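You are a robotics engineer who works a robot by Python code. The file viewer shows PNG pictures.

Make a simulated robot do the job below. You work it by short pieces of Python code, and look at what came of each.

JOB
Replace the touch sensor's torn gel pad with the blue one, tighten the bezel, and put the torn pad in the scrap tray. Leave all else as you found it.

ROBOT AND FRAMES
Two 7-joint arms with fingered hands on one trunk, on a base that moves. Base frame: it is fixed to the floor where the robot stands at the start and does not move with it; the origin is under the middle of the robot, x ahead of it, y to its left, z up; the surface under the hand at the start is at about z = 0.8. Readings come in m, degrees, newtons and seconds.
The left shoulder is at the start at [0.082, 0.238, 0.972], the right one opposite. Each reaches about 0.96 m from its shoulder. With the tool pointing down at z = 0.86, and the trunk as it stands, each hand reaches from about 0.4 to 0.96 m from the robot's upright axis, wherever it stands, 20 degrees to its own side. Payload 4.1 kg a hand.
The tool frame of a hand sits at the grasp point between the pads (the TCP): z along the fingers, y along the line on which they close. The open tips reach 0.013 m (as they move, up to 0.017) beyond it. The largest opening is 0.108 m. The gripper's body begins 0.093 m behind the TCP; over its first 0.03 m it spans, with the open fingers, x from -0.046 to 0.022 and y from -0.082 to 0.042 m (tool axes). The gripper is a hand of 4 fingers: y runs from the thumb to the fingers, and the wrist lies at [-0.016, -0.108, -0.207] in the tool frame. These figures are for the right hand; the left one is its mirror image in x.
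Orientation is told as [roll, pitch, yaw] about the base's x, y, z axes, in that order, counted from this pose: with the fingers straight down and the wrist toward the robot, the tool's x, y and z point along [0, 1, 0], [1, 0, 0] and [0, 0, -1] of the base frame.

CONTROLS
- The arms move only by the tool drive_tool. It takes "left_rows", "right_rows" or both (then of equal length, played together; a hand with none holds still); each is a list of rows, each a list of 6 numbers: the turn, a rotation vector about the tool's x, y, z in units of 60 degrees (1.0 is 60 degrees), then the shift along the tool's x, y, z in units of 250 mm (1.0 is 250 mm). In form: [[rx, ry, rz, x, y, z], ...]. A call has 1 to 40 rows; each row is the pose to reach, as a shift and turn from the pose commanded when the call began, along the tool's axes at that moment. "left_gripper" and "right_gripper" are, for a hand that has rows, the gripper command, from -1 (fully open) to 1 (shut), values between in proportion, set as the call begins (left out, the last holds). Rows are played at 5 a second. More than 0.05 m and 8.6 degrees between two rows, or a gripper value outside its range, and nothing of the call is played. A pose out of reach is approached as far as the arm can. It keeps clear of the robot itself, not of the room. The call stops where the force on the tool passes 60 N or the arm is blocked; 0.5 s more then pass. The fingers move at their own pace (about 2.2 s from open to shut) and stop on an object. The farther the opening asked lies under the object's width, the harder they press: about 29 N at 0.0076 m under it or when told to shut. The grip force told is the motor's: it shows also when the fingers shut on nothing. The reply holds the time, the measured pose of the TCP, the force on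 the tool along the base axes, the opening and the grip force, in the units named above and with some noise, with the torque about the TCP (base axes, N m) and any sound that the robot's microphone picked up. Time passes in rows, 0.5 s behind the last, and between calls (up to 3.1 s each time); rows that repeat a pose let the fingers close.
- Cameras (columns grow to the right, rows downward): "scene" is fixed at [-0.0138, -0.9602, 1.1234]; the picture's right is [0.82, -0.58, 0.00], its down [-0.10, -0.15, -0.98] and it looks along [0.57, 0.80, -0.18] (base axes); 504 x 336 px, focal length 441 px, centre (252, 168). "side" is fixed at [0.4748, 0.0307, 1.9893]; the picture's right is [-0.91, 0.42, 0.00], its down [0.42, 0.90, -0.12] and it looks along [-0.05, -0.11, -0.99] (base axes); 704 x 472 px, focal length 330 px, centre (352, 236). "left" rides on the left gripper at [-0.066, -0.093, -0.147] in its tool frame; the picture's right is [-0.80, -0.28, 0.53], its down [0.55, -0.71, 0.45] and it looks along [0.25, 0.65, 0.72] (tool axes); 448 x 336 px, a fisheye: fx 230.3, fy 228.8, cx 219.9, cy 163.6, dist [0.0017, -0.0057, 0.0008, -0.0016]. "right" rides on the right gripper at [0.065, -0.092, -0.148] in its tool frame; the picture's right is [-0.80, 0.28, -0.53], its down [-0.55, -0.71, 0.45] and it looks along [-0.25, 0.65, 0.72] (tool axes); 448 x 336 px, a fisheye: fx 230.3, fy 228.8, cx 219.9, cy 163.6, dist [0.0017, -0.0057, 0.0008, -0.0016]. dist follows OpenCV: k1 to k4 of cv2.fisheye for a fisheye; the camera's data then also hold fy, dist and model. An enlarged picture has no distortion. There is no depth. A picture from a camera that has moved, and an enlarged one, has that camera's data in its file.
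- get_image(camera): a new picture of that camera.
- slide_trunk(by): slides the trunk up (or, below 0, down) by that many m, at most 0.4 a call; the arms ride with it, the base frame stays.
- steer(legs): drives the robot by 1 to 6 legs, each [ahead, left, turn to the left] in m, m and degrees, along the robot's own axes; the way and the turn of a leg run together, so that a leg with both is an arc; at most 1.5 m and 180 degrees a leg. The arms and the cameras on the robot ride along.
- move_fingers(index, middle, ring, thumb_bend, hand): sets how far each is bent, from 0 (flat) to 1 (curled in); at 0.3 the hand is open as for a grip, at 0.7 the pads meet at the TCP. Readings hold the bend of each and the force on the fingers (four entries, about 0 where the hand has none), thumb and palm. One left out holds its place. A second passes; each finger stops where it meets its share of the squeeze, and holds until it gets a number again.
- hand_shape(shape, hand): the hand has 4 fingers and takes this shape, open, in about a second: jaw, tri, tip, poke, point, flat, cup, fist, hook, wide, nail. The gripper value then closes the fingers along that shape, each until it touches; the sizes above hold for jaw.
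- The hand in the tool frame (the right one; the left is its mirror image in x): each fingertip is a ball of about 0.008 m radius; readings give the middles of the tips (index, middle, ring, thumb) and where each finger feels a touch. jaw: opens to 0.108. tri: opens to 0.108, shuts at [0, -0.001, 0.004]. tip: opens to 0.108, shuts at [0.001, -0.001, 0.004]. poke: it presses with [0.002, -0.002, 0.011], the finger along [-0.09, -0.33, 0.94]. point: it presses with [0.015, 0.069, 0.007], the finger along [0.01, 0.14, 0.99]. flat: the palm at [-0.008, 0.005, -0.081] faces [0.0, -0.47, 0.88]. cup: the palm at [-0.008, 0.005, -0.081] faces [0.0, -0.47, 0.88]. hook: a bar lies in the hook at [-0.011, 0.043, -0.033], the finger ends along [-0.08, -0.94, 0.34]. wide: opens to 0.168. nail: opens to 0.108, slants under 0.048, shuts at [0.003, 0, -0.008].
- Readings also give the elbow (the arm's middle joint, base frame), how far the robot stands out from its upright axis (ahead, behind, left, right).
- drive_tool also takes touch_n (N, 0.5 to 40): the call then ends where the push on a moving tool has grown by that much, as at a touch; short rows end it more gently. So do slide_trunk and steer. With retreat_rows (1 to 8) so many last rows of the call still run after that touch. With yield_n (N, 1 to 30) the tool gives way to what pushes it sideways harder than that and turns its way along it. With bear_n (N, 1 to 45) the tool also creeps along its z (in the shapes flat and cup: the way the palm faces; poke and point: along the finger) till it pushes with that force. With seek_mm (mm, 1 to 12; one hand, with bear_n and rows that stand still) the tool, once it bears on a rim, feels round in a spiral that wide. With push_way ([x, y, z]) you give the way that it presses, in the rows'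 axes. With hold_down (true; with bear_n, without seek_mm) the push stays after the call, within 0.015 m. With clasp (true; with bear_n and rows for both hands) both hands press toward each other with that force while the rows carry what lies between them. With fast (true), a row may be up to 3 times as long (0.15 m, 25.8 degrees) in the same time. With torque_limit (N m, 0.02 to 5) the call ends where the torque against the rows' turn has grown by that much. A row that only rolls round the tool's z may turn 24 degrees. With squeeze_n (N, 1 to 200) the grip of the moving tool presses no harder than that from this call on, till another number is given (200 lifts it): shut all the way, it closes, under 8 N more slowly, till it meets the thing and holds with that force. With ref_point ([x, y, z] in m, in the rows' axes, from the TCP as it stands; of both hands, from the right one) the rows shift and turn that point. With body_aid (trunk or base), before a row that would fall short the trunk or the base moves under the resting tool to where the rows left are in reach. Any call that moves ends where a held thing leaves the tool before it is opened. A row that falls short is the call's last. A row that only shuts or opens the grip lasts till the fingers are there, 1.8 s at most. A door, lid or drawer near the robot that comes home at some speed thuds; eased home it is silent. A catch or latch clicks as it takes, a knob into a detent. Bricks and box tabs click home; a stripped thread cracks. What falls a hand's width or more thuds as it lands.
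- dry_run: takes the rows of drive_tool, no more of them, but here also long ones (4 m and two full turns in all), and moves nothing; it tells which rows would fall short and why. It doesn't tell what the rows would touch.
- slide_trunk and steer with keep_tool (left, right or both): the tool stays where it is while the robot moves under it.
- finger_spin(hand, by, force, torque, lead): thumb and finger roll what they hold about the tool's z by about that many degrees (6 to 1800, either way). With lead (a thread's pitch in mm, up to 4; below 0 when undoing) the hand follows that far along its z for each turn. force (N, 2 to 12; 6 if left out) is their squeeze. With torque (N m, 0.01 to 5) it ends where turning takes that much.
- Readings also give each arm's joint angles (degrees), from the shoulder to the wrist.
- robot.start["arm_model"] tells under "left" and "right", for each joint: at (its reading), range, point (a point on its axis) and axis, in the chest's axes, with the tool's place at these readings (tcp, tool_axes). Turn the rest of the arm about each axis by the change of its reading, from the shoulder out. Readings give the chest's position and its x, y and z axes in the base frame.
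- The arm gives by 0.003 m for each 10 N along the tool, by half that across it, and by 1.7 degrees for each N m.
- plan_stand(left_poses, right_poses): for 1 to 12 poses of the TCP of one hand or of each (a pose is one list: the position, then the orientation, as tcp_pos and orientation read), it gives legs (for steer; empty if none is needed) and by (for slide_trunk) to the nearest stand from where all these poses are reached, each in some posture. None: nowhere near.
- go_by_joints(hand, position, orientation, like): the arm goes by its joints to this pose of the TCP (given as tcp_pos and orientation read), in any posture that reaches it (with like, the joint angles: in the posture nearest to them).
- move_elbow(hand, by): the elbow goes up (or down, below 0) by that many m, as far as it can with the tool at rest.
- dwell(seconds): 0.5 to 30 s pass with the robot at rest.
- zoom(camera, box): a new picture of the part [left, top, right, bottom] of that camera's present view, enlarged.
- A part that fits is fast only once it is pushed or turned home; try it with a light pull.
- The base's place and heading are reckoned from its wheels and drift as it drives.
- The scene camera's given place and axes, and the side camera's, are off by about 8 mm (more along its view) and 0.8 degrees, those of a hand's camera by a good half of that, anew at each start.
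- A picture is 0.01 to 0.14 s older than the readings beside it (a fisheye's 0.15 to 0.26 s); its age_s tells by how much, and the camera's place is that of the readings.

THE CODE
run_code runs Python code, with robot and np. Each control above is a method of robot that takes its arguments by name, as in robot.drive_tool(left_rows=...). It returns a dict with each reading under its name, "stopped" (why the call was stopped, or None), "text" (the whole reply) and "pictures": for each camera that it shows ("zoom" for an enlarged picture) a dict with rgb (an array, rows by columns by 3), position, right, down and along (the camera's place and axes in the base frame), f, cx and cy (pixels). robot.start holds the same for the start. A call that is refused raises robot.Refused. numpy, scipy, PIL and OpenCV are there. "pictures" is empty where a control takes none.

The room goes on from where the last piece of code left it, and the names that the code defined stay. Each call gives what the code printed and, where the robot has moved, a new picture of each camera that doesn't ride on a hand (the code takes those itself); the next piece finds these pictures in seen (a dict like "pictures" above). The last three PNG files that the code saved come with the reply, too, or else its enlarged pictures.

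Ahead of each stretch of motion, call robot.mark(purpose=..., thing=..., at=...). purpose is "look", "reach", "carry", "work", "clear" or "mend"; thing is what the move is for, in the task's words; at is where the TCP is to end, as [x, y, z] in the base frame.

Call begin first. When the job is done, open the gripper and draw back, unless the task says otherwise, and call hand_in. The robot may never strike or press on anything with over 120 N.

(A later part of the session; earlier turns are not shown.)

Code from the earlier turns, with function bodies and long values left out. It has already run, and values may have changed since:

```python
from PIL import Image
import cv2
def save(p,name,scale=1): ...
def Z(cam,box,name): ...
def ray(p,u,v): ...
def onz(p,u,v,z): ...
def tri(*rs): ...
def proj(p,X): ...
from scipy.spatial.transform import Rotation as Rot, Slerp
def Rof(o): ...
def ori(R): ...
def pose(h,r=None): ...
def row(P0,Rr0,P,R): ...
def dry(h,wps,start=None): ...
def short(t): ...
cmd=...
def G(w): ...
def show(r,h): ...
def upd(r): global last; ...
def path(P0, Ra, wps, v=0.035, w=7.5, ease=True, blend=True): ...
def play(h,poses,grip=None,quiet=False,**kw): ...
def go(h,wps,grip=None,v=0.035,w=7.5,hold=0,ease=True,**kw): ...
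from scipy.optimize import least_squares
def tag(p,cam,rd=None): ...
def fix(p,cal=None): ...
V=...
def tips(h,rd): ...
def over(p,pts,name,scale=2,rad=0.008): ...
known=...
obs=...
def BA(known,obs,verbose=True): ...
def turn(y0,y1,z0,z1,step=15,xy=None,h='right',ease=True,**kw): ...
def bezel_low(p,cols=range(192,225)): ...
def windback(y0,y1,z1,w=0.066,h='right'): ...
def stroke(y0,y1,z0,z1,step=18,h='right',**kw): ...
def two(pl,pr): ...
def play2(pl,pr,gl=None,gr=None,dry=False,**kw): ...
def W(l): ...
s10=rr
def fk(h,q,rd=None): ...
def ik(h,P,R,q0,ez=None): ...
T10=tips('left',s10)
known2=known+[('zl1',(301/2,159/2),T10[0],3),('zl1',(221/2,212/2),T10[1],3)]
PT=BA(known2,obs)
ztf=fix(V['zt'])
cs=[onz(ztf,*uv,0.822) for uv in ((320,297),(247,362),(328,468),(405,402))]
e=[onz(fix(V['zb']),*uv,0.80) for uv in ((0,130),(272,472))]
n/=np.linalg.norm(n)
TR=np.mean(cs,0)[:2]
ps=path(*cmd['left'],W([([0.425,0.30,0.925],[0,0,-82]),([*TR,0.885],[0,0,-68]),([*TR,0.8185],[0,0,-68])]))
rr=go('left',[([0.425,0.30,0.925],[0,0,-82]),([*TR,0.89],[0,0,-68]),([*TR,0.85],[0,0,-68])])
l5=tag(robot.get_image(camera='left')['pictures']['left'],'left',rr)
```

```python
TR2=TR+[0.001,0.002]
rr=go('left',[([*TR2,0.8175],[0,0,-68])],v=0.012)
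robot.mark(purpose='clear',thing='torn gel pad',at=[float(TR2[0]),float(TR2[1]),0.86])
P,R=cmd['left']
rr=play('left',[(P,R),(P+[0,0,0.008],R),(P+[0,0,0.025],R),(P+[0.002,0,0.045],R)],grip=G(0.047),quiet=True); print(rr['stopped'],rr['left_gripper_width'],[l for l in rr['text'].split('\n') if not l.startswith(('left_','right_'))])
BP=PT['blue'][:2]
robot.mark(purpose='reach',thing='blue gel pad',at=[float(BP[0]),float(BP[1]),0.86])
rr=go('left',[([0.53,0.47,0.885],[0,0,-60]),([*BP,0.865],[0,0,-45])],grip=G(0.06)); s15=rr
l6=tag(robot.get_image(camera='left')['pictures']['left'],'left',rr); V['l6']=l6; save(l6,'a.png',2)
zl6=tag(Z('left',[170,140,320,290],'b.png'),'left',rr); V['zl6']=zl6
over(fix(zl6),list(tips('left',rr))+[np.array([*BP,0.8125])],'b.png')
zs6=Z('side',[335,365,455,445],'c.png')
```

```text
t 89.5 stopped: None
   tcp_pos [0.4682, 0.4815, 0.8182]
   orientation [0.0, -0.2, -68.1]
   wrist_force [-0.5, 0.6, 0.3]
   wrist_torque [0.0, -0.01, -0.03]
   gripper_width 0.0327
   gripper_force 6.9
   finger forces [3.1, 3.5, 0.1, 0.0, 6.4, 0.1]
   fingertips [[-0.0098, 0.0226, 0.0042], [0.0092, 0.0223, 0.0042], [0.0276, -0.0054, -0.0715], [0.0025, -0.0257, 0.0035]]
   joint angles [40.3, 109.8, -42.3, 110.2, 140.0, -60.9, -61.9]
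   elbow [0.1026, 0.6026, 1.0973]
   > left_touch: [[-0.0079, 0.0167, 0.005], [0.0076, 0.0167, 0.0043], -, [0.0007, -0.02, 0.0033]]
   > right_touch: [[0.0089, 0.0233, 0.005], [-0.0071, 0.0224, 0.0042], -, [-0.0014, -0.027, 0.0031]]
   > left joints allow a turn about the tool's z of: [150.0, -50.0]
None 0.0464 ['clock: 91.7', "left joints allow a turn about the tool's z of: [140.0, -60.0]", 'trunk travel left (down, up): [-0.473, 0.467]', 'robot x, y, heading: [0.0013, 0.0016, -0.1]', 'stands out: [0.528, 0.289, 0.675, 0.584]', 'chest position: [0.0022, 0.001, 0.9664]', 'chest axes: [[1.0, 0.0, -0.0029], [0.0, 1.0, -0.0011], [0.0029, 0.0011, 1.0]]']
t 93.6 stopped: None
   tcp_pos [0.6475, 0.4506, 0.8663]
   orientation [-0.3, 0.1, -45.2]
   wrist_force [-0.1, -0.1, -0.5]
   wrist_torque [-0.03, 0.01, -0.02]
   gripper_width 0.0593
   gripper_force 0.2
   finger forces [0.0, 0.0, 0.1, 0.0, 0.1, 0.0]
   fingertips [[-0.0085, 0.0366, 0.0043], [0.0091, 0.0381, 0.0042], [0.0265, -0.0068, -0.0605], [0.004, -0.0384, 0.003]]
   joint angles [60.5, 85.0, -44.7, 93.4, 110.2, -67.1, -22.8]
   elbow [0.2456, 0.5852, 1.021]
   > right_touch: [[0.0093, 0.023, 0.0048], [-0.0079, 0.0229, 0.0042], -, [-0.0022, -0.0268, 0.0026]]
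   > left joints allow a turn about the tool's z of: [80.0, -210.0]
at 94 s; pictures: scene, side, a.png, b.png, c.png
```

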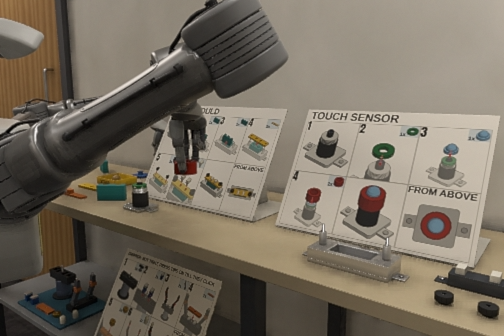

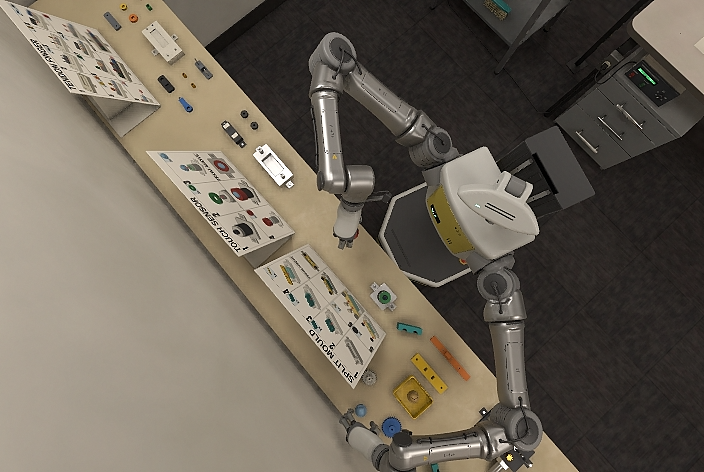

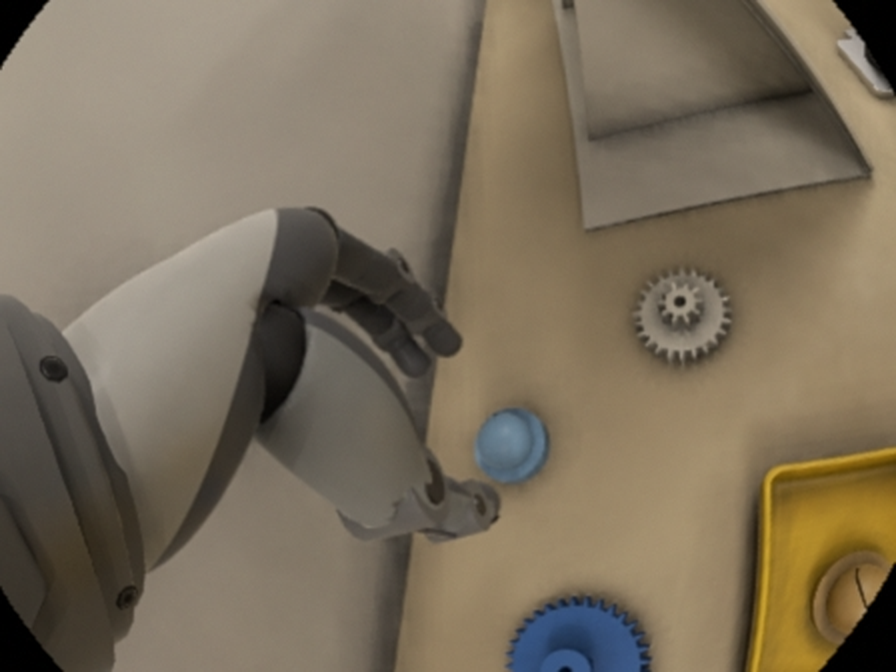

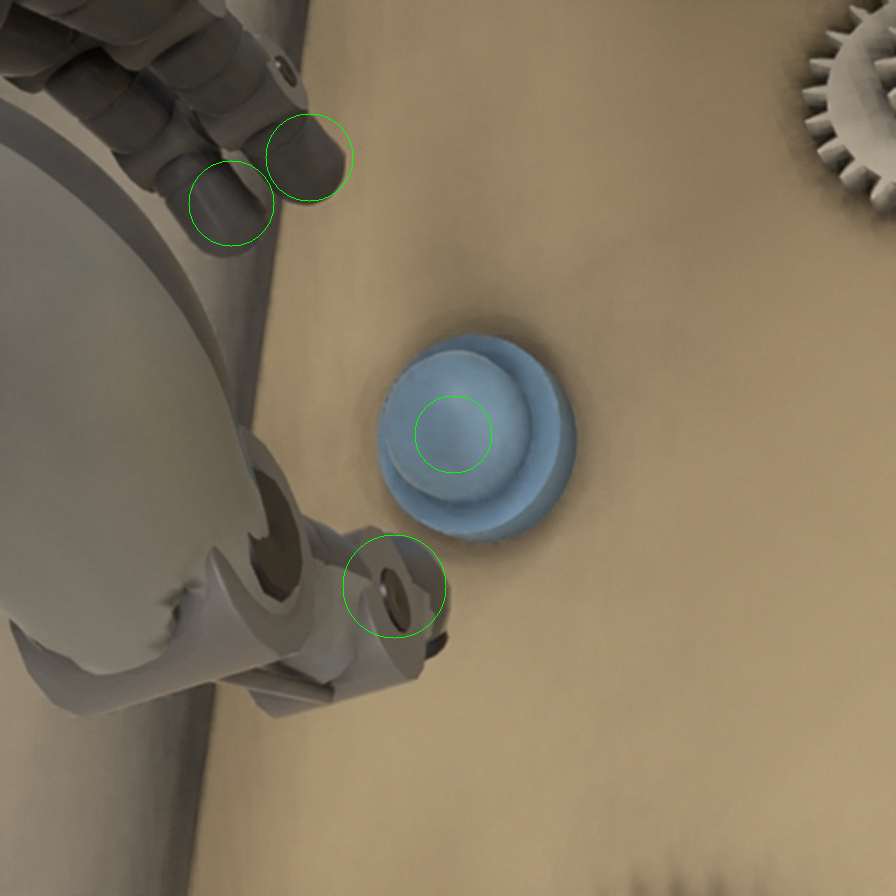

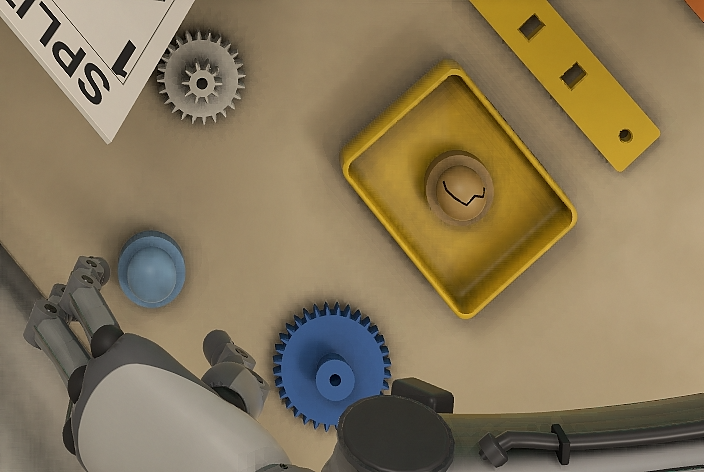

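```python
b=onz(fix(zl6),457/2,426/2,0.8125); print(b)
print(tri(ray(fix(zl6),457/2,426/2),ray(fix(V['zl0']),199,215),ray(fix(V['zb']),350,261)))
Rb=Rof([0,0,-45])
off=np.array(rr['left_tcp_pos'])-cmd['left'][0]; print(off)
tgt=b[:2]-(Rb@np.array([0.0003,-0.0012,0]))[:2]-off[:2]*0.8; print(tgt)
robot.mark(purpose='reach',thing='blue gel pad',at=[float(tgt[0]),float(tgt[1]),0.813])
rr=go('left',[([*tgt,0.845],[0,0,-45]),([*tgt,0.821],[0,0,-45])],v=0.014,quiet=True)
print(rr['left_tcp_pos'],rr['left_wrist_force'],rr['left_elbow'])
rr=play('left',[(np.array([*tgt,z]),Rb) for z in np.arange(0.819,0.8085,-0.0015)],touch_n=2.0); s16=rr
zl7=tag(Z('left',[170,130,320,280],'a.png'),'left',rr)
```

```text
[0.64873869 0.45099594 0.8125    ]
(array([0.64854609, 0.45208124, 0.81293569]), [np.float64(0.0010313354855020752), np.float64(0.0009371270796325085), np.float64(0.0010010611518331504)])
[-0.00168715 -0.002016    0.0013    ]
[0.6507248  0.45154808]
[0.6488, 0.4513, 0.8218] [0.6, -0.4, -0.8] [0.243, 0.5872, 1.0054]
t 97.2 stopped: stopped in row 7 (left hand): the force on the tool changed by as much as was asked; the commanded pose now lies on the row's line, as far along as the tool got
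   tcp_pos [0.6488, 0.4513, 0.8131]
   orientation [-0.2, 0.0, -45.2]
   wrist_force [-0.4, -0.4, 1.1]
   wrist_torque [0.0, -0.03, 0.01]
   gripper_width 0.0595
   gripper_force 0.0
   finger forces [0.1, 0.8, 0.0, 0.0, 0.1, 0.0]
   fingertips [[-0.0085, 0.0366, 0.0043], [0.0096, 0.0376, 0.0035], [0.0265, -0.0068, -0.0605], [0.004, -0.0384, 0.003]]
   joint angles [55.2, 83.8, -45.4, 94.7, 108.1, -61.6, -24.2]
   elbow [0.242, 0.5859, 1.0005]
   > left_touch: [-, [0.014, 0.0361, 0.0131], -, -]
   > right_touch: [[0.0087, 0.0227, 0.0039], [-0.0075, 0.0223, 0.0035], -, [-0.0024, -0.0271, 0.0027]]
   > left joints allow a turn about the tool's z of: [140.0, -190.0]
   > stopped in row 7 (left hand): the force on the tool changed by as much as was asked; the commanded pose now lies on the row's line, as far along as the tool got
at 97 s; pictures: scene, side, a.png
```

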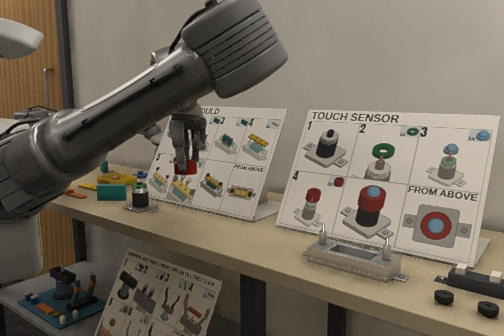

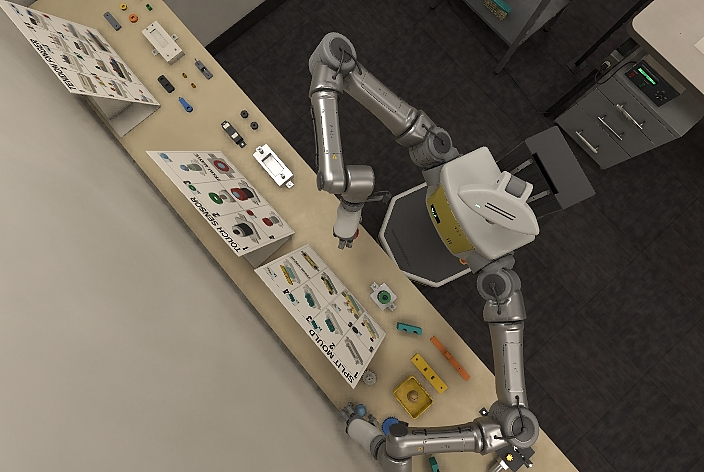

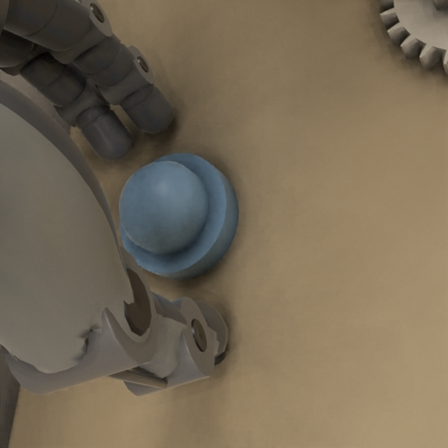

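```python
cmd['left']=(np.array([*tgt,0.8122]),Rb)
p=(np.array([*tgt,0.8124]),Rb)
rr=play('left',[p,p,p,p],grip=1.0,squeeze_n=7); s17=rr
zl8=tag(Z('left',[170,130,320,280],'a.png'),'left',rr)
```

```text
t 98.5 stopped: None
   tcp_pos [0.6482, 0.4504, 0.8141]
   orientation [-0.2, 0.1, -45.2]
   wrist_force [0.3, 0.3, 1.5]
   wrist_torque [-0.02, -0.03, 0.02]
   gripper_width 0.0317
   gripper_force 3.4
   finger forces [2.6, 1.2, 0.1, 0.0, 2.2, 0.0]
   fingertips [[-0.0085, 0.023, 0.0054], [0.0087, 0.0219, 0.0035], [0.0265, -0.0068, -0.0605], [0.0016, -0.0277, 0.0027]]
   joint angles [55.2, 83.9, -45.4, 94.8, 108.1, -61.6, -24.0]
   elbow [0.2402, 0.5877, 1.0041]
   > left_mean force: [-0.03, -0.14, 1.24]
   > left_touch: [[-0.01, 0.0207, 0.01], [0.0069, 0.0159, 0.0046], -, [0.0009, -0.0206, 0.0054]]
   > right_mean force: [0.03, 0.05, -0.63]
   > right_touch: [[0.0097, 0.0229, 0.0039], [-0.0071, 0.0228, 0.0038], -, [-0.0028, -0.0268, 0.0028]]
   > left joints allow a turn about the tool's z of: [140.0, -190.0]
at 99 s; pictures: scene, side, a.png
```

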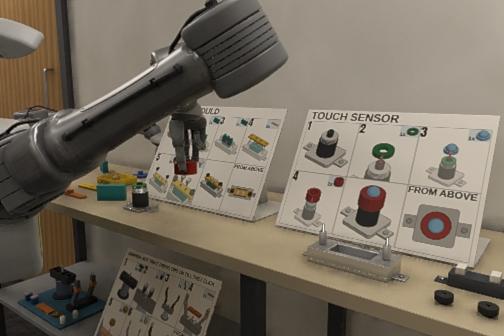

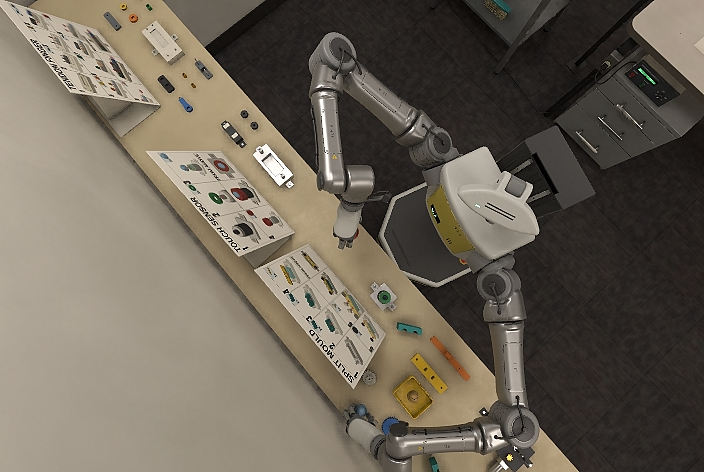

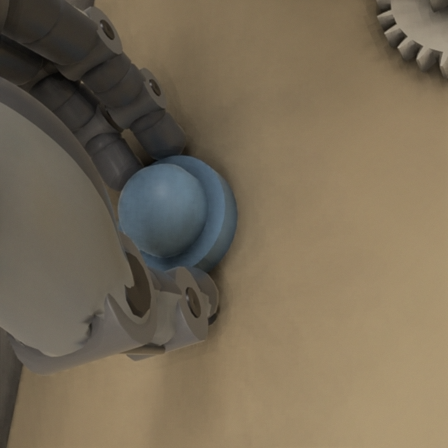

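```python
robot.mark(purpose='carry',thing='blue gel pad',at=[0.415,0.1385,0.91])
rr=play('left',[(np.array([*tgt,z]),Rb) for z in (0.8126,0.814,0.819,0.828,0.84,0.85)]); s18=rr
zl9=tag(Z('left',[170,130,320,280],'a.png'),'left',rr)
zl9b=tag(Z('left',[200,170,280,250],'b.png'),'left',rr)
```

```text
t 100.2 stopped: None
   tcp_pos [0.6494, 0.4517, 0.8499]
   orientation [-0.2, 0.0, -45.2]
   wrist_force [0.5, 0.1, -0.6]
   wrist_torque [0.0, -0.01, 0.01]
   gripper_width 0.0278
   gripper_force 5.2
   finger forces [2.5, 1.7, 0.0, 0.0, 4.5, 0.0]
   fingertips [[-0.009, 0.0215, 0.0049], [0.0087, 0.0201, 0.0043], [0.027, -0.0048, -0.0696], [0.0007, -0.0238, 0.0031]]
   joint angles [58.2, 84.4, -43.9, 93.9, 109.2, -65.7, -23.0]
   elbow [0.2427, 0.5849, 1.0111]
   > left_touch: [[-0.0071, 0.0169, 0.0058], [0.0074, 0.0139, 0.0047], -, [0.0014, -0.0185, 0.0044]]
   > right_touch: [[0.0088, 0.0229, 0.0034], [-0.0079, 0.0229, 0.0039], -, [-0.0022, -0.0274, 0.0033]]
   > left joints allow a turn about the tool's z of: [80.0, -210.0]
at 100 s; pictures: scene, side, a.png, b.png
```

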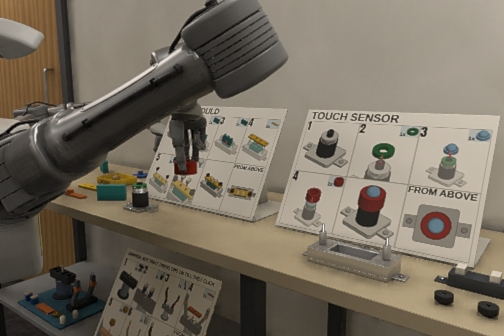

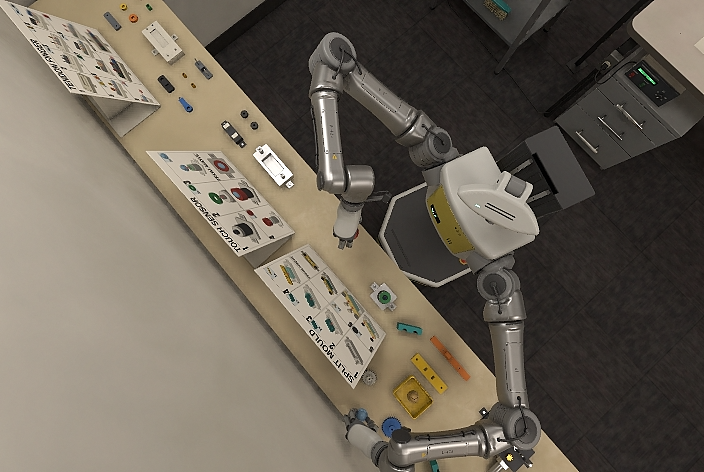

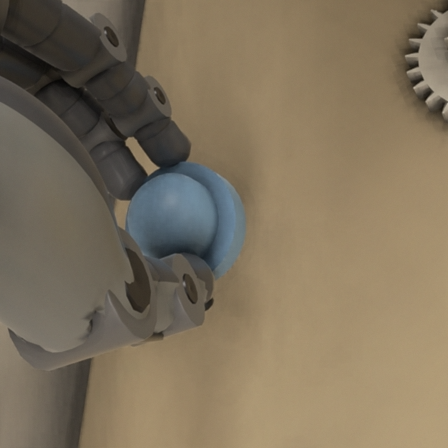

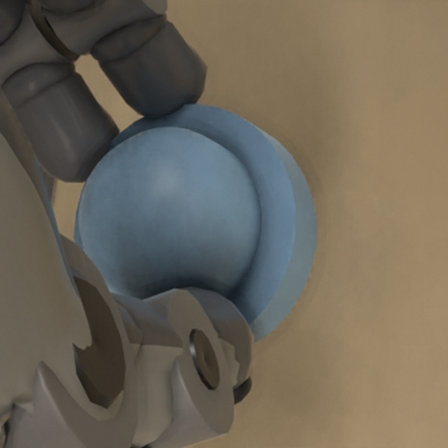

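```python
def padmodel(p,c,ax,name,scale=2):
    im=cv2.resize(p['rgb'].astype(np.uint8),None,fx=scale,fy=scale,interpolation=cv2.INTER_CUBIC)
    ax=np.array(ax,float);ax/=np.linalg.norm(ax); e1=np.cross(ax,[0,1,0]);e1/=np.linalg.norm(e1);e2=np.cross(ax,e1)
    t=np.linspace(0,2*np.pi,50)
    for h,rad,col in((0,0.0195,(255,0,0)),(0.008,0.0195,(0,255,0))):
        for a in t:
            u=(proj(p,c+ax*h+rad*(np.cos(a)*e1+np.sin(a)*e2))+0.5)*scale; cv2.circle(im,(int(u[0]),int(u[1])),1,col,-1)
    s=c+ax*0.012; d=s-p['position']; d/=np.linalg.norm(d); f1=np.cross(d,[0,1,0]);f1/=np.linalg.norm(f1);f2=np.cross(d,f1)
    for a in t:
        u=(proj(p,s+0.014*(np.cos(a)*f1+np.sin(a)*f2))+0.5)*scale; cv2.circle(im,(int(u[0]),int(u[1])),1,(255,255,0),-1)
    Image.fromarray(im).save(name)
c8=onz(fix(zl8),162,210,0.812)-[0,0,0.012]; print(c8, pose('left',s17)[1].T@(c8-pose('left',s17)[0]))
padmodel(fix(zl8),c8,[0,0,1],'a.png')
zl10=tag(Z('left',[170,130,320,280],'c.png'),'left',rr)
c9=onz(fix(zl10),171,218,0.812+0.0358-0.003)-[0,0,0.012]; print(c9, pose('left',s18)[1].T@(c9-pose('left',s18)[0]))
padmodel(fix(zl10),c9,[0,0,1],'b.png')
zs10=Z('side',[335,392,395,432],'c.png')
q=robot.get_image(camera='left'); print({k:q[k] for k in q if k.startswith('left_') and ('grip' in k or 'finger' in k or 'touch' in k)},q.get('clock'))
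```

```text
[0.64774555 0.45177911 0.8       ] [ 0.00069852 -0.00127419  0.01409989]
[0.64757892 0.45244542 0.8328    ] [-0.00070724 -0.00181213  0.01710257]
{} None
at 100 s; pictures: a.png, b.png, c.png
```

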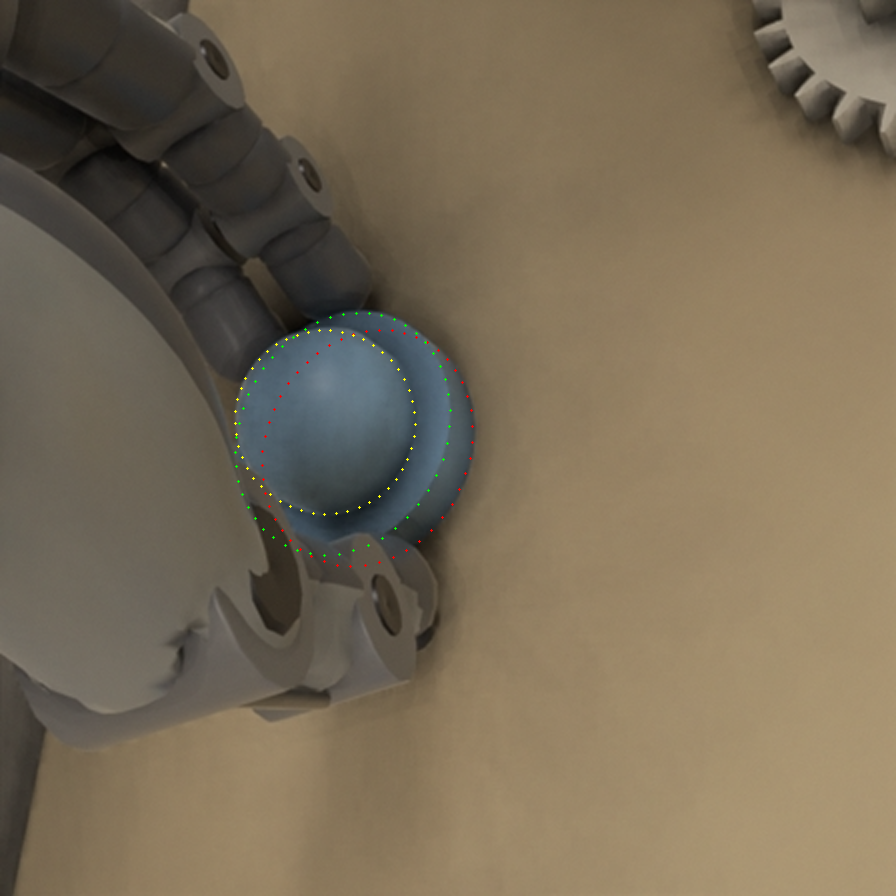

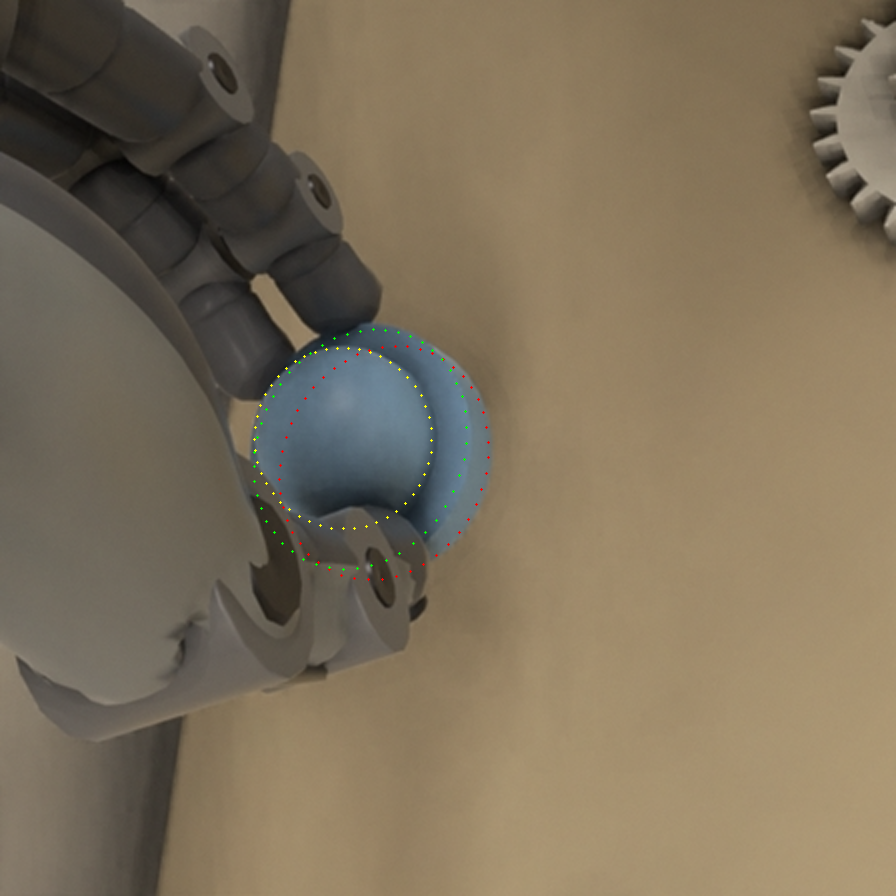

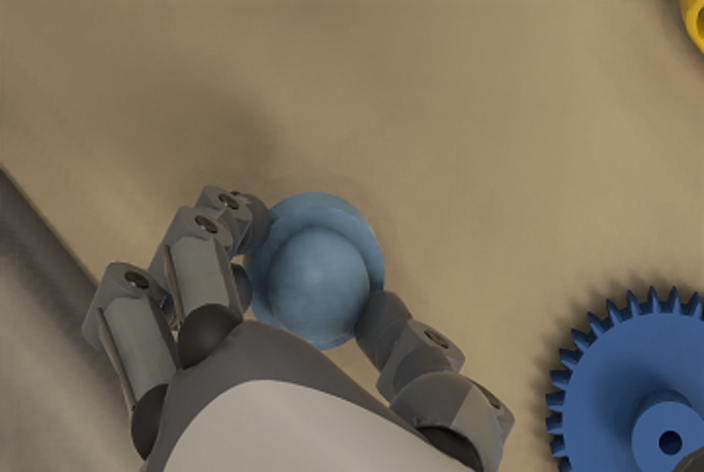

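```python
def padfit(p,dome,top,bot,c0,Rd=0.014,Rf=0.0195,hs=0.012,hf=0.008):
    def axis(x): a=np.array([x[3],x[4],1.0]); return a/np.linalg.norm(a)
    def res(x):
        c=x[:3]; a=axis(x); out=[]
        for uv in dome:
            o,d=ray(p,*uv); out.append(np.linalg.norm(np.cross(c+a*hs-o,d))-Rd)
        for pts,h in((top,hf),(bot,0)):
            for uv in pts:
                o,d=ray(p,*uv); cc=c+a*h; t=((cc-o)@a)/(d@a); out.append(np.linalg.norm(o+t*d-cc)-Rf)
        return np.array(out)*1000
    s=least_squares(res,[*c0,0,0],x_scale=[.001,.001,.001,.02,.02]); return s.x[:3],axis(s.x),np.sqrt(np.mean(s.fun**2))
pz=fix(zl9b)
c,a,e=padfit(pz,[(170,127),(220,140),(253,183),(261,225),(250,265),(100,160),(80,205),(85,255)],
  [(205,105),(250,125),(280,162),(294,210),(292,260),(272,305),(130,127),(76,235)],
  [(285,152),(308,190),(317,235),(308,280),(280,322),(255,342)],c9)
Pt,Rt=pose('left',s18); print(c,a,e,'tool',Rt.T@(c-Pt),Rt.T@a,np.degrees(np.arccos(a[2])))
padmodel(pz,c,a,'a.png')
pside=fix(tag(zs10,'side')); padmodel(pside,c,a,'b.png',scale=1)
for i,t in enumerate(tips('left',s18)):
    v=t-c; h=v@a; print(i,'height over pad bottom',round(h*1000,1),'radius',round(np.linalg.norm(v-h*a)*1000,1))
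```

```text
[0.64680032 0.45197582 0.83452976] [-0.08495345  0.07356723  0.99366532] 0.2778625931724664 tool [-0.00159664 -0.00202754  0.01537591] [-0.01191098 -0.11206226 -0.9936298 ] 6.45252035186475
0 height over pad bottom 7.9 radius 25.6
1 height over pad bottom 8.4 radius 25.5
2 height over pad bottom 84.4 radius 30.4
3 height over pad bottom 14.6 radius 20.4
at 100 s; pictures: a.png, b.png
```

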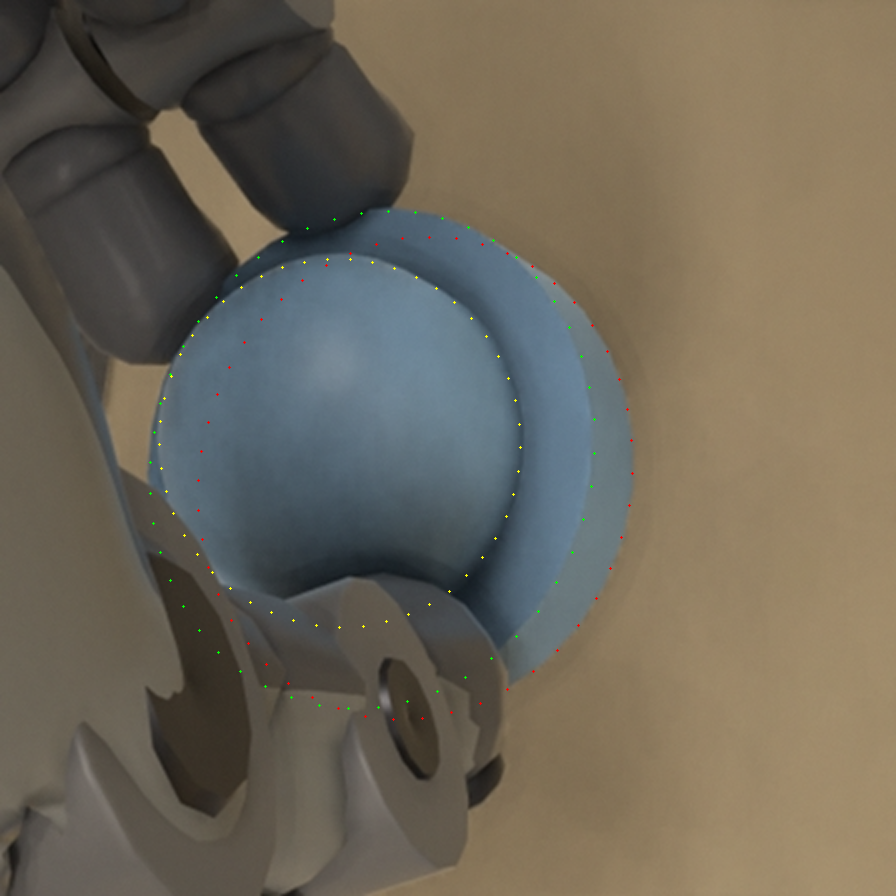

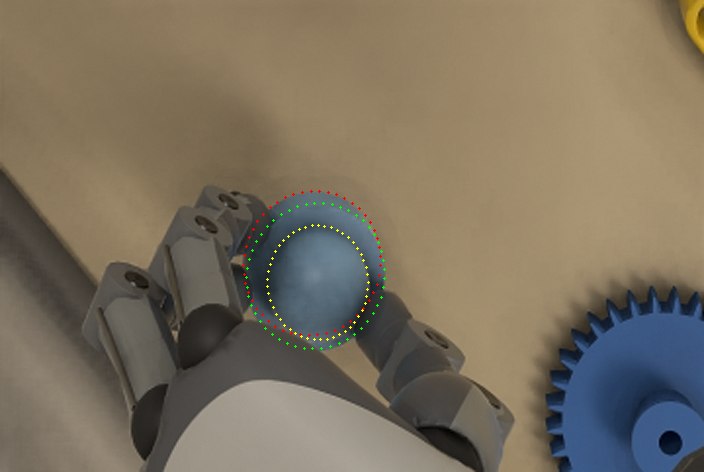

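```python
c_tool=Rt.T@(c-Pt); a_tool=Rt.T@a
def level(Rn,a_tool):
    v=Rn@a_tool; k=np.cross(v,[0,0,1]); return Rot.from_rotvec(k/np.linalg.norm(k)*np.arcsin(np.linalg.norm(k))).as_matrix()@Rn
RL=level(Rof([0,0,-90]),a_tool); print(ori(RL))
# reference: torn pad's seat in the left hand's own frame
p3=fix(V['zl2']); ref=onz(p3,152,208,0.8782); print('old seat',ref)
SEAT=np.array([0.4137,0.1392,0.866])
offL=np.array([-0.0015,0.0002,0.0003])
Ph=SEAT+[0,0,0.022]-RL@c_tool-offL; print(Ph)
ps=path(*cmd['left'],[(np.array([0.61,0.45,0.895]),Rof([0,0,-50])),(np.array([0.45,0.38,0.935]),Rof([0,0,-75])),(np.array([0.418,0.17,0.93]),RL),(Ph,RL)],v=0.03)
print(len(ps),robot.dry_run(left_rows=[row(*cmd['left'],p,R) for p,R in ps])['text'])
robot.mark(purpose='carry',thing='blue gel pad',at=[float(v) for v in Ph])
rr=play('left',ps); s19=rr
zl11=tag(Z('left',[200,170,280,250],'a.png'),'left',rr)
zc19=tag(Z('scene',[115,162,165,199],'b.png'),'scene')
zr19=tag(Z('right',[92,40,152,100],'c.png'),'right',rr)
zl11w=tag(Z('left',[170,130,320,280],'d.png'),'left',rr)
```

```text
[ -0.68679129   6.43420936 -90.03860373]
old seat [0.41403181 0.13840544 0.8782    ]
[0.41697831 0.13526324 0.90273173]
19 every row is in reach
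left fingertips at the last pose, as now bent (base frame): [[0.406, 0.115, 0.896], [0.424, 0.116, 0.897], [0.443, 0.132, 0.972], [0.416, 0.159, 0.903]]
t 105.3 stopped: None
   tcp_pos [0.416, 0.1345, 0.9037]
   orientation [-0.9, 6.5, -90.2]
   wrist_force [-0.8, 0.6, -1.0]
   wrist_torque [-0.03, 0.02, 0.01]
   gripper_width 0.0289
   gripper_force 6.9
   finger forces [3.3, 2.7, 0.0, 0.1, 6.2, 0.0]
   fingertips [[-0.0088, 0.0212, 0.0041], [0.0087, 0.0201, 0.0043], [0.0274, -0.004, -0.071], [0.0007, -0.0238, 0.0031]]
   joint angles [75.7, 72.5, -40.7, 139.3, 117.8, -72.3, -2.5]
   elbow [0.3245, 0.5332, 1.0423]
   > left_touch: [[-0.0067, 0.016, 0.0051], [0.0067, 0.0139, 0.0048], -, [0.0016, -0.0179, 0.0044]]
   > right_touch: [[0.0089, 0.0234, 0.0036], [-0.0077, 0.0226, 0.0039], -, [-0.0026, -0.0269, 0.0028]]
   > left joints allow a turn about the tool's z of: [190.0, -10.0]
at 105 s; pictures: scene, side, b.png, c.png, d.png
```

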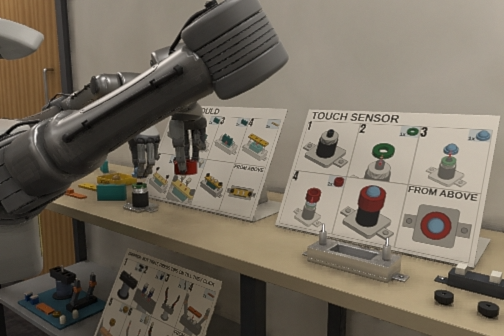

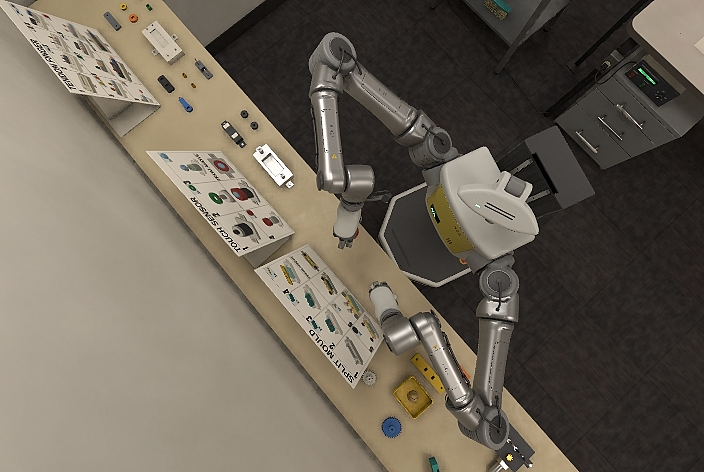

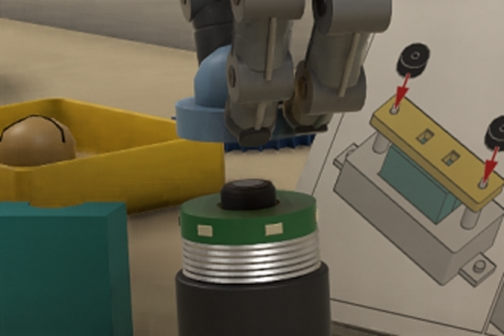

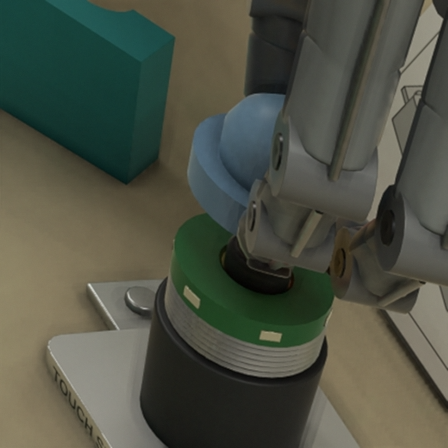

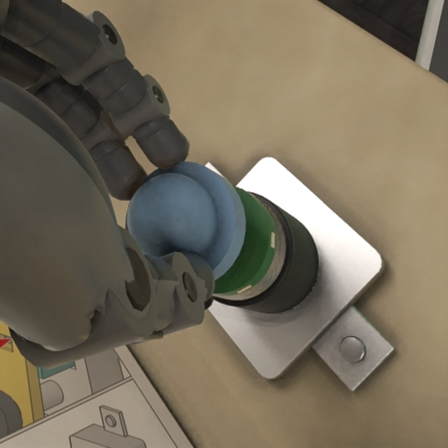

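```python
def circ(p,items,name,scale=2):
    im=cv2.resize(p['rgb'].astype(np.uint8),None,fx=scale,fy=scale,interpolation=cv2.INTER_CUBIC)
    for c,ax,rad,col in items:
        ax=np.array(ax,float);ax/=np.linalg.norm(ax); e1=np.cross(ax,[0,1,0]);e1/=np.linalg.norm(e1);e2=np.cross(ax,e1)
        for t in np.linspace(0,2*np.pi,60):
            u=(proj(p,np.array(c)+rad*(np.cos(t)*e1+np.sin(t)*e2))+0.5)*scale; cv2.circle(im,(int(u[0]),int(u[1])),1,col,-1)
    Image.fromarray(im).save(name)
Pt,Rt=pose('left',s19); cp=Pt+Rt@c_tool; ap=Rt@a_tool; print(cp,ap)
it=[(cp,ap,0.0195,(255,0,0)),(cp+ap*0.008,ap,0.0195,(255,255,0)),(SEAT,[0,0,1],0.0195,(0,255,255)),(SEAT-[0,0,0.0072],[0,0,1],0.0195,(255,0,255))]
circ(fix(zc19),it,'a.png'); circ(fix(zr19),it,'b.png'); circ(fix(zl11w),it,'c.png')
```

```text
[0.41417515 0.13825845 0.88867926] [ 0.00369372 -0.00116038  0.9999925 ]
at 105 s; pictures: a.png, b.png, c.png
```

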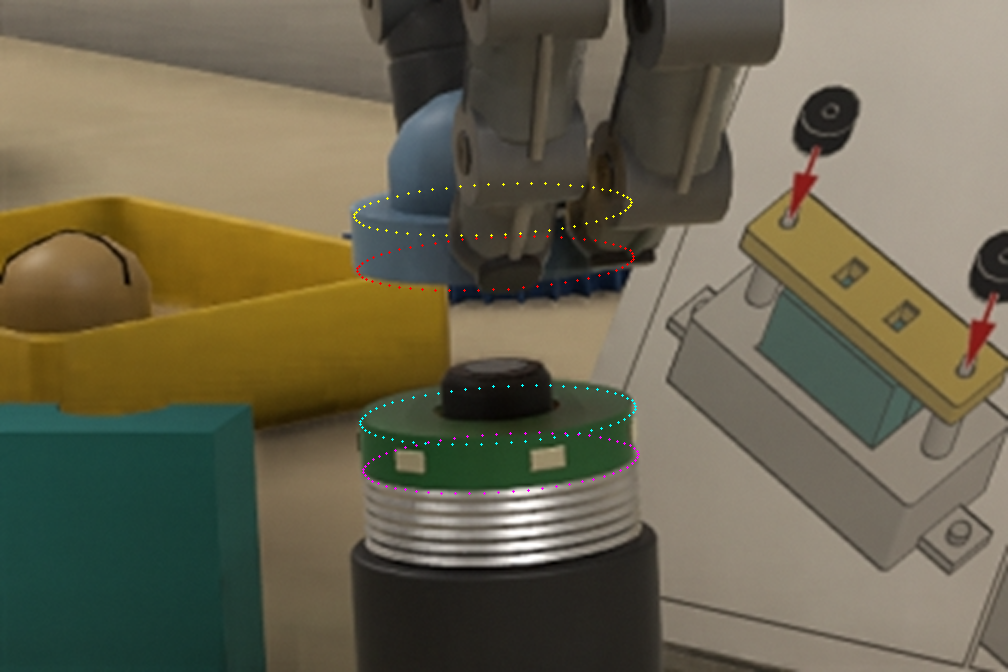

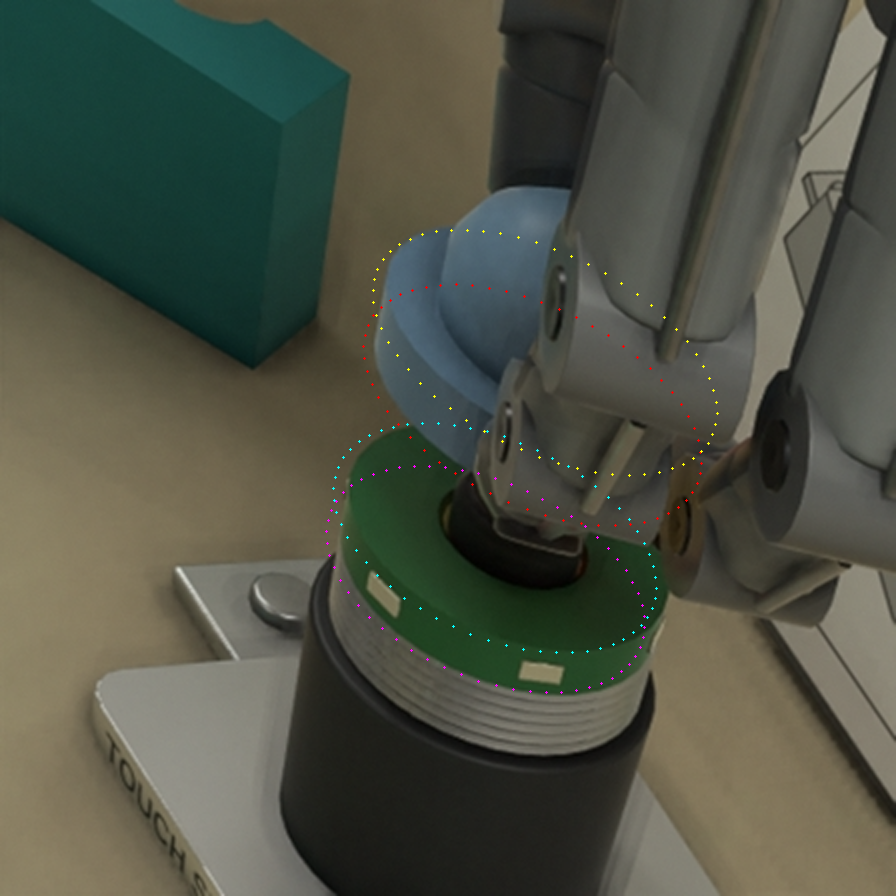

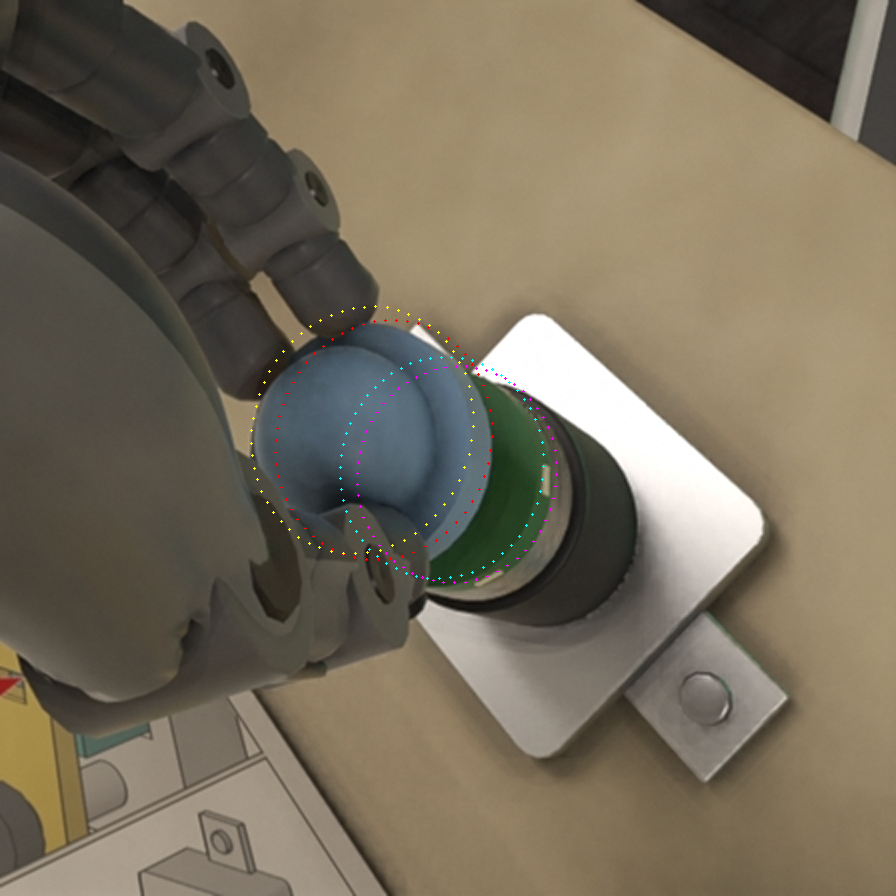

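```python
P,R=cmd['left']; Pc=P+[-0.0005,0.0002,0]
dz=[-0.004,-0.009,-0.013,-0.016,-0.018,-0.0195,-0.021,-0.022,-0.023,-0.024,-0.025,-0.026]
robot.mark(purpose='carry',thing='blue gel pad',at=[float(Pc[0]),float(Pc[1]),float(Pc[2]-0.023)])
rr=play('left',[(Pc+[0,0,d],R) for d in dz],touch_n=2.0); s20=rr
Pt,Rt=pose('left',rr); print('pad bottom',Pt+Rt@c_tool)
zc20=tag(Z('scene',[115,162,165,199],'a.png'),'scene')
zr20=tag(Z('right',[92,40,152,100],'b.png'),'right',rr)
zl20=tag(Z('left',[170,130,320,280],'c.png'),'left',rr)
```

```text
t 107.8 stopped: stopped in row 10 (left hand): the force on the tool changed by as much as was asked; the commanded pose now lies on the row's line, as far along as the tool got
   tcp_pos [0.4156, 0.1354, 0.8818]
   orientation [-0.8, 6.5, -90.2]
   wrist_force [0.8, 1.2, -0.6]
   wrist_torque [0.0, -0.06, 0.0]
   gripper_width 0.0312
   gripper_force 6.9
   finger forces [3.2, 2.5, 0.0, 0.0, 7.4, 0.0]
   fingertips [[-0.0088, 0.0212, 0.0041], [0.0103, 0.0203, 0.0039], [0.0274, -0.004, -0.071], [0.0011, -0.0227, 0.0024]]
   joint angles [73.2, 72.4, -42.0, 141.1, 114.5, -70.8, -2.4]
   elbow [0.3207, 0.5365, 1.0248]
   > left_touch: [[-0.0064, 0.016, 0.0049], [0.0086, 0.0146, 0.0052], -, [0.0007, -0.0186, 0.0038]]
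   > right_touch: [[0.0094, 0.0232, 0.0043], [-0.007, 0.0231, 0.004], -, [-0.0027, -0.0268, 0.0032]]
   > left joints allow a turn about the tool's z of: [190.0, -10.0]
   > stopped in row 10 (left hand): the force on the tool changed by as much as was asked; the commanded pose now lies on the row's line, as far along as the tool got
pad bottom [0.41380195 0.13915871 0.86677609]
at 108 s; pictures: scene, side, a.png, b.png, c.png
```

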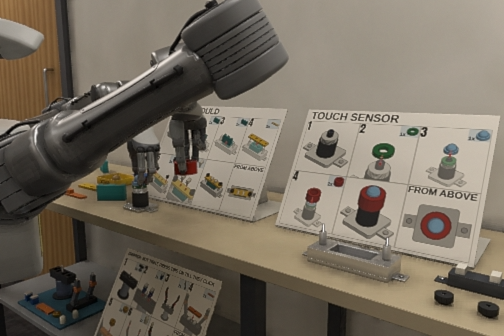

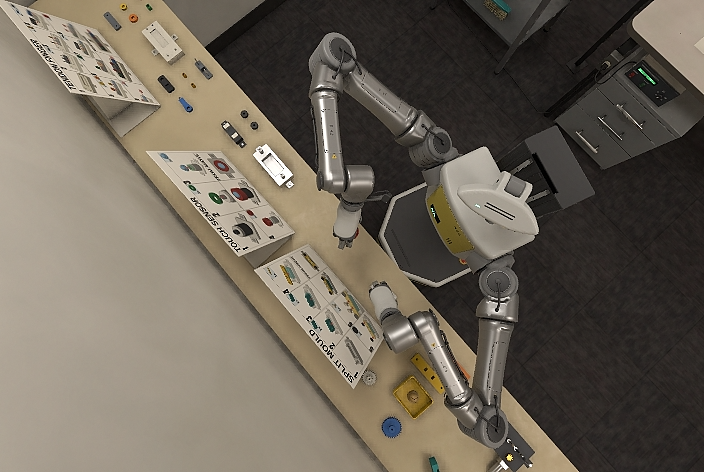

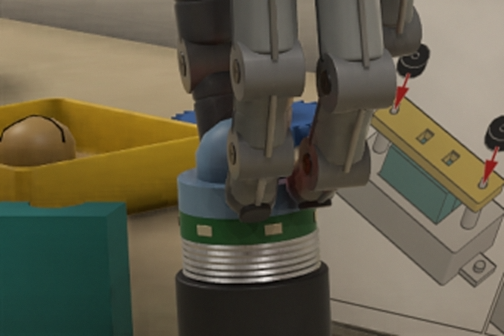

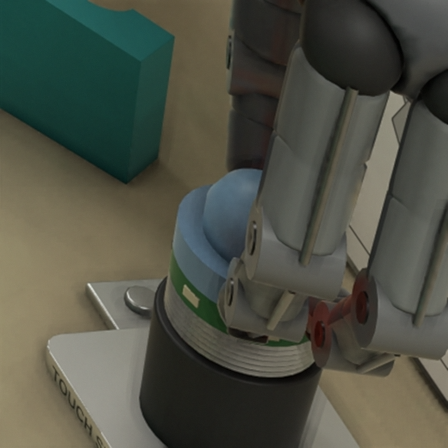

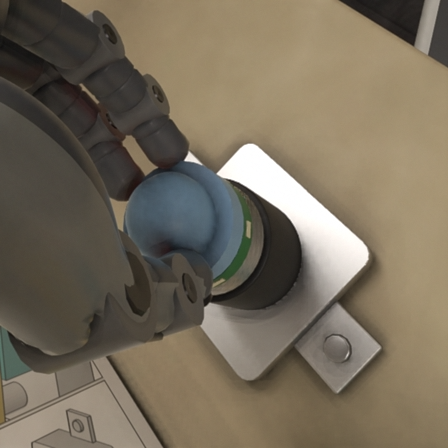

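```python
cmd['left']=(Pc+[0,0,-0.0228],R)
P,R=cmd['left']
robot.mark(purpose='clear',thing='blue gel pad',at=[float(P[0]),float(P[1]),0.935])
rr=play('left',[(P,R),(P+[0,0,0.005],R),(P+[0,0.0,0.018],R),(P+[0,0.001,0.036],R),(P+[0,0.003,0.052],R)],grip=G(0.058)); s21=rr
zc21=tag(Z('scene',[120,170,160,200],'a.png'),'scene')
zr21=tag(Z('right',[92,40,152,100],'b.png'),'right',rr)
zl21=tag(Z('left',[170,140,320,290],'c.png'),'left',rr)
```

```text
t 110.5 stopped: None
   tcp_pos [0.4147, 0.1393, 0.9328]
   orientation [-0.8, 6.4, -90.2]
   wrist_force [0.2, -0.2, 0.1]
   wrist_torque [-0.01, -0.03, -0.03]
   gripper_width 0.0584
   gripper_force 0.1
   finger forces [0.0, 0.1, 0.1, 0.0, 0.0, 0.0]
   fingertips [[-0.0087, 0.0369, 0.0038], [0.0085, 0.0364, 0.0043], [0.0275, -0.0073, -0.0599], [0.0042, -0.0369, 0.0026]]
   joint angles [78.3, 73.0, -38.1, 137.1, 122.1, -74.8, -2.6]
   elbow [0.321, 0.535, 1.0525]
   > right_touch: [[0.0088, 0.0231, 0.0036], [-0.0067, 0.0237, 0.0042], -, [-0.0026, -0.0269, 0.0036]]
   > left joints allow a turn about the tool's z of: [180.0, -20.0]
at 110 s; pictures: scene, side, a.png, b.png, c.png
```

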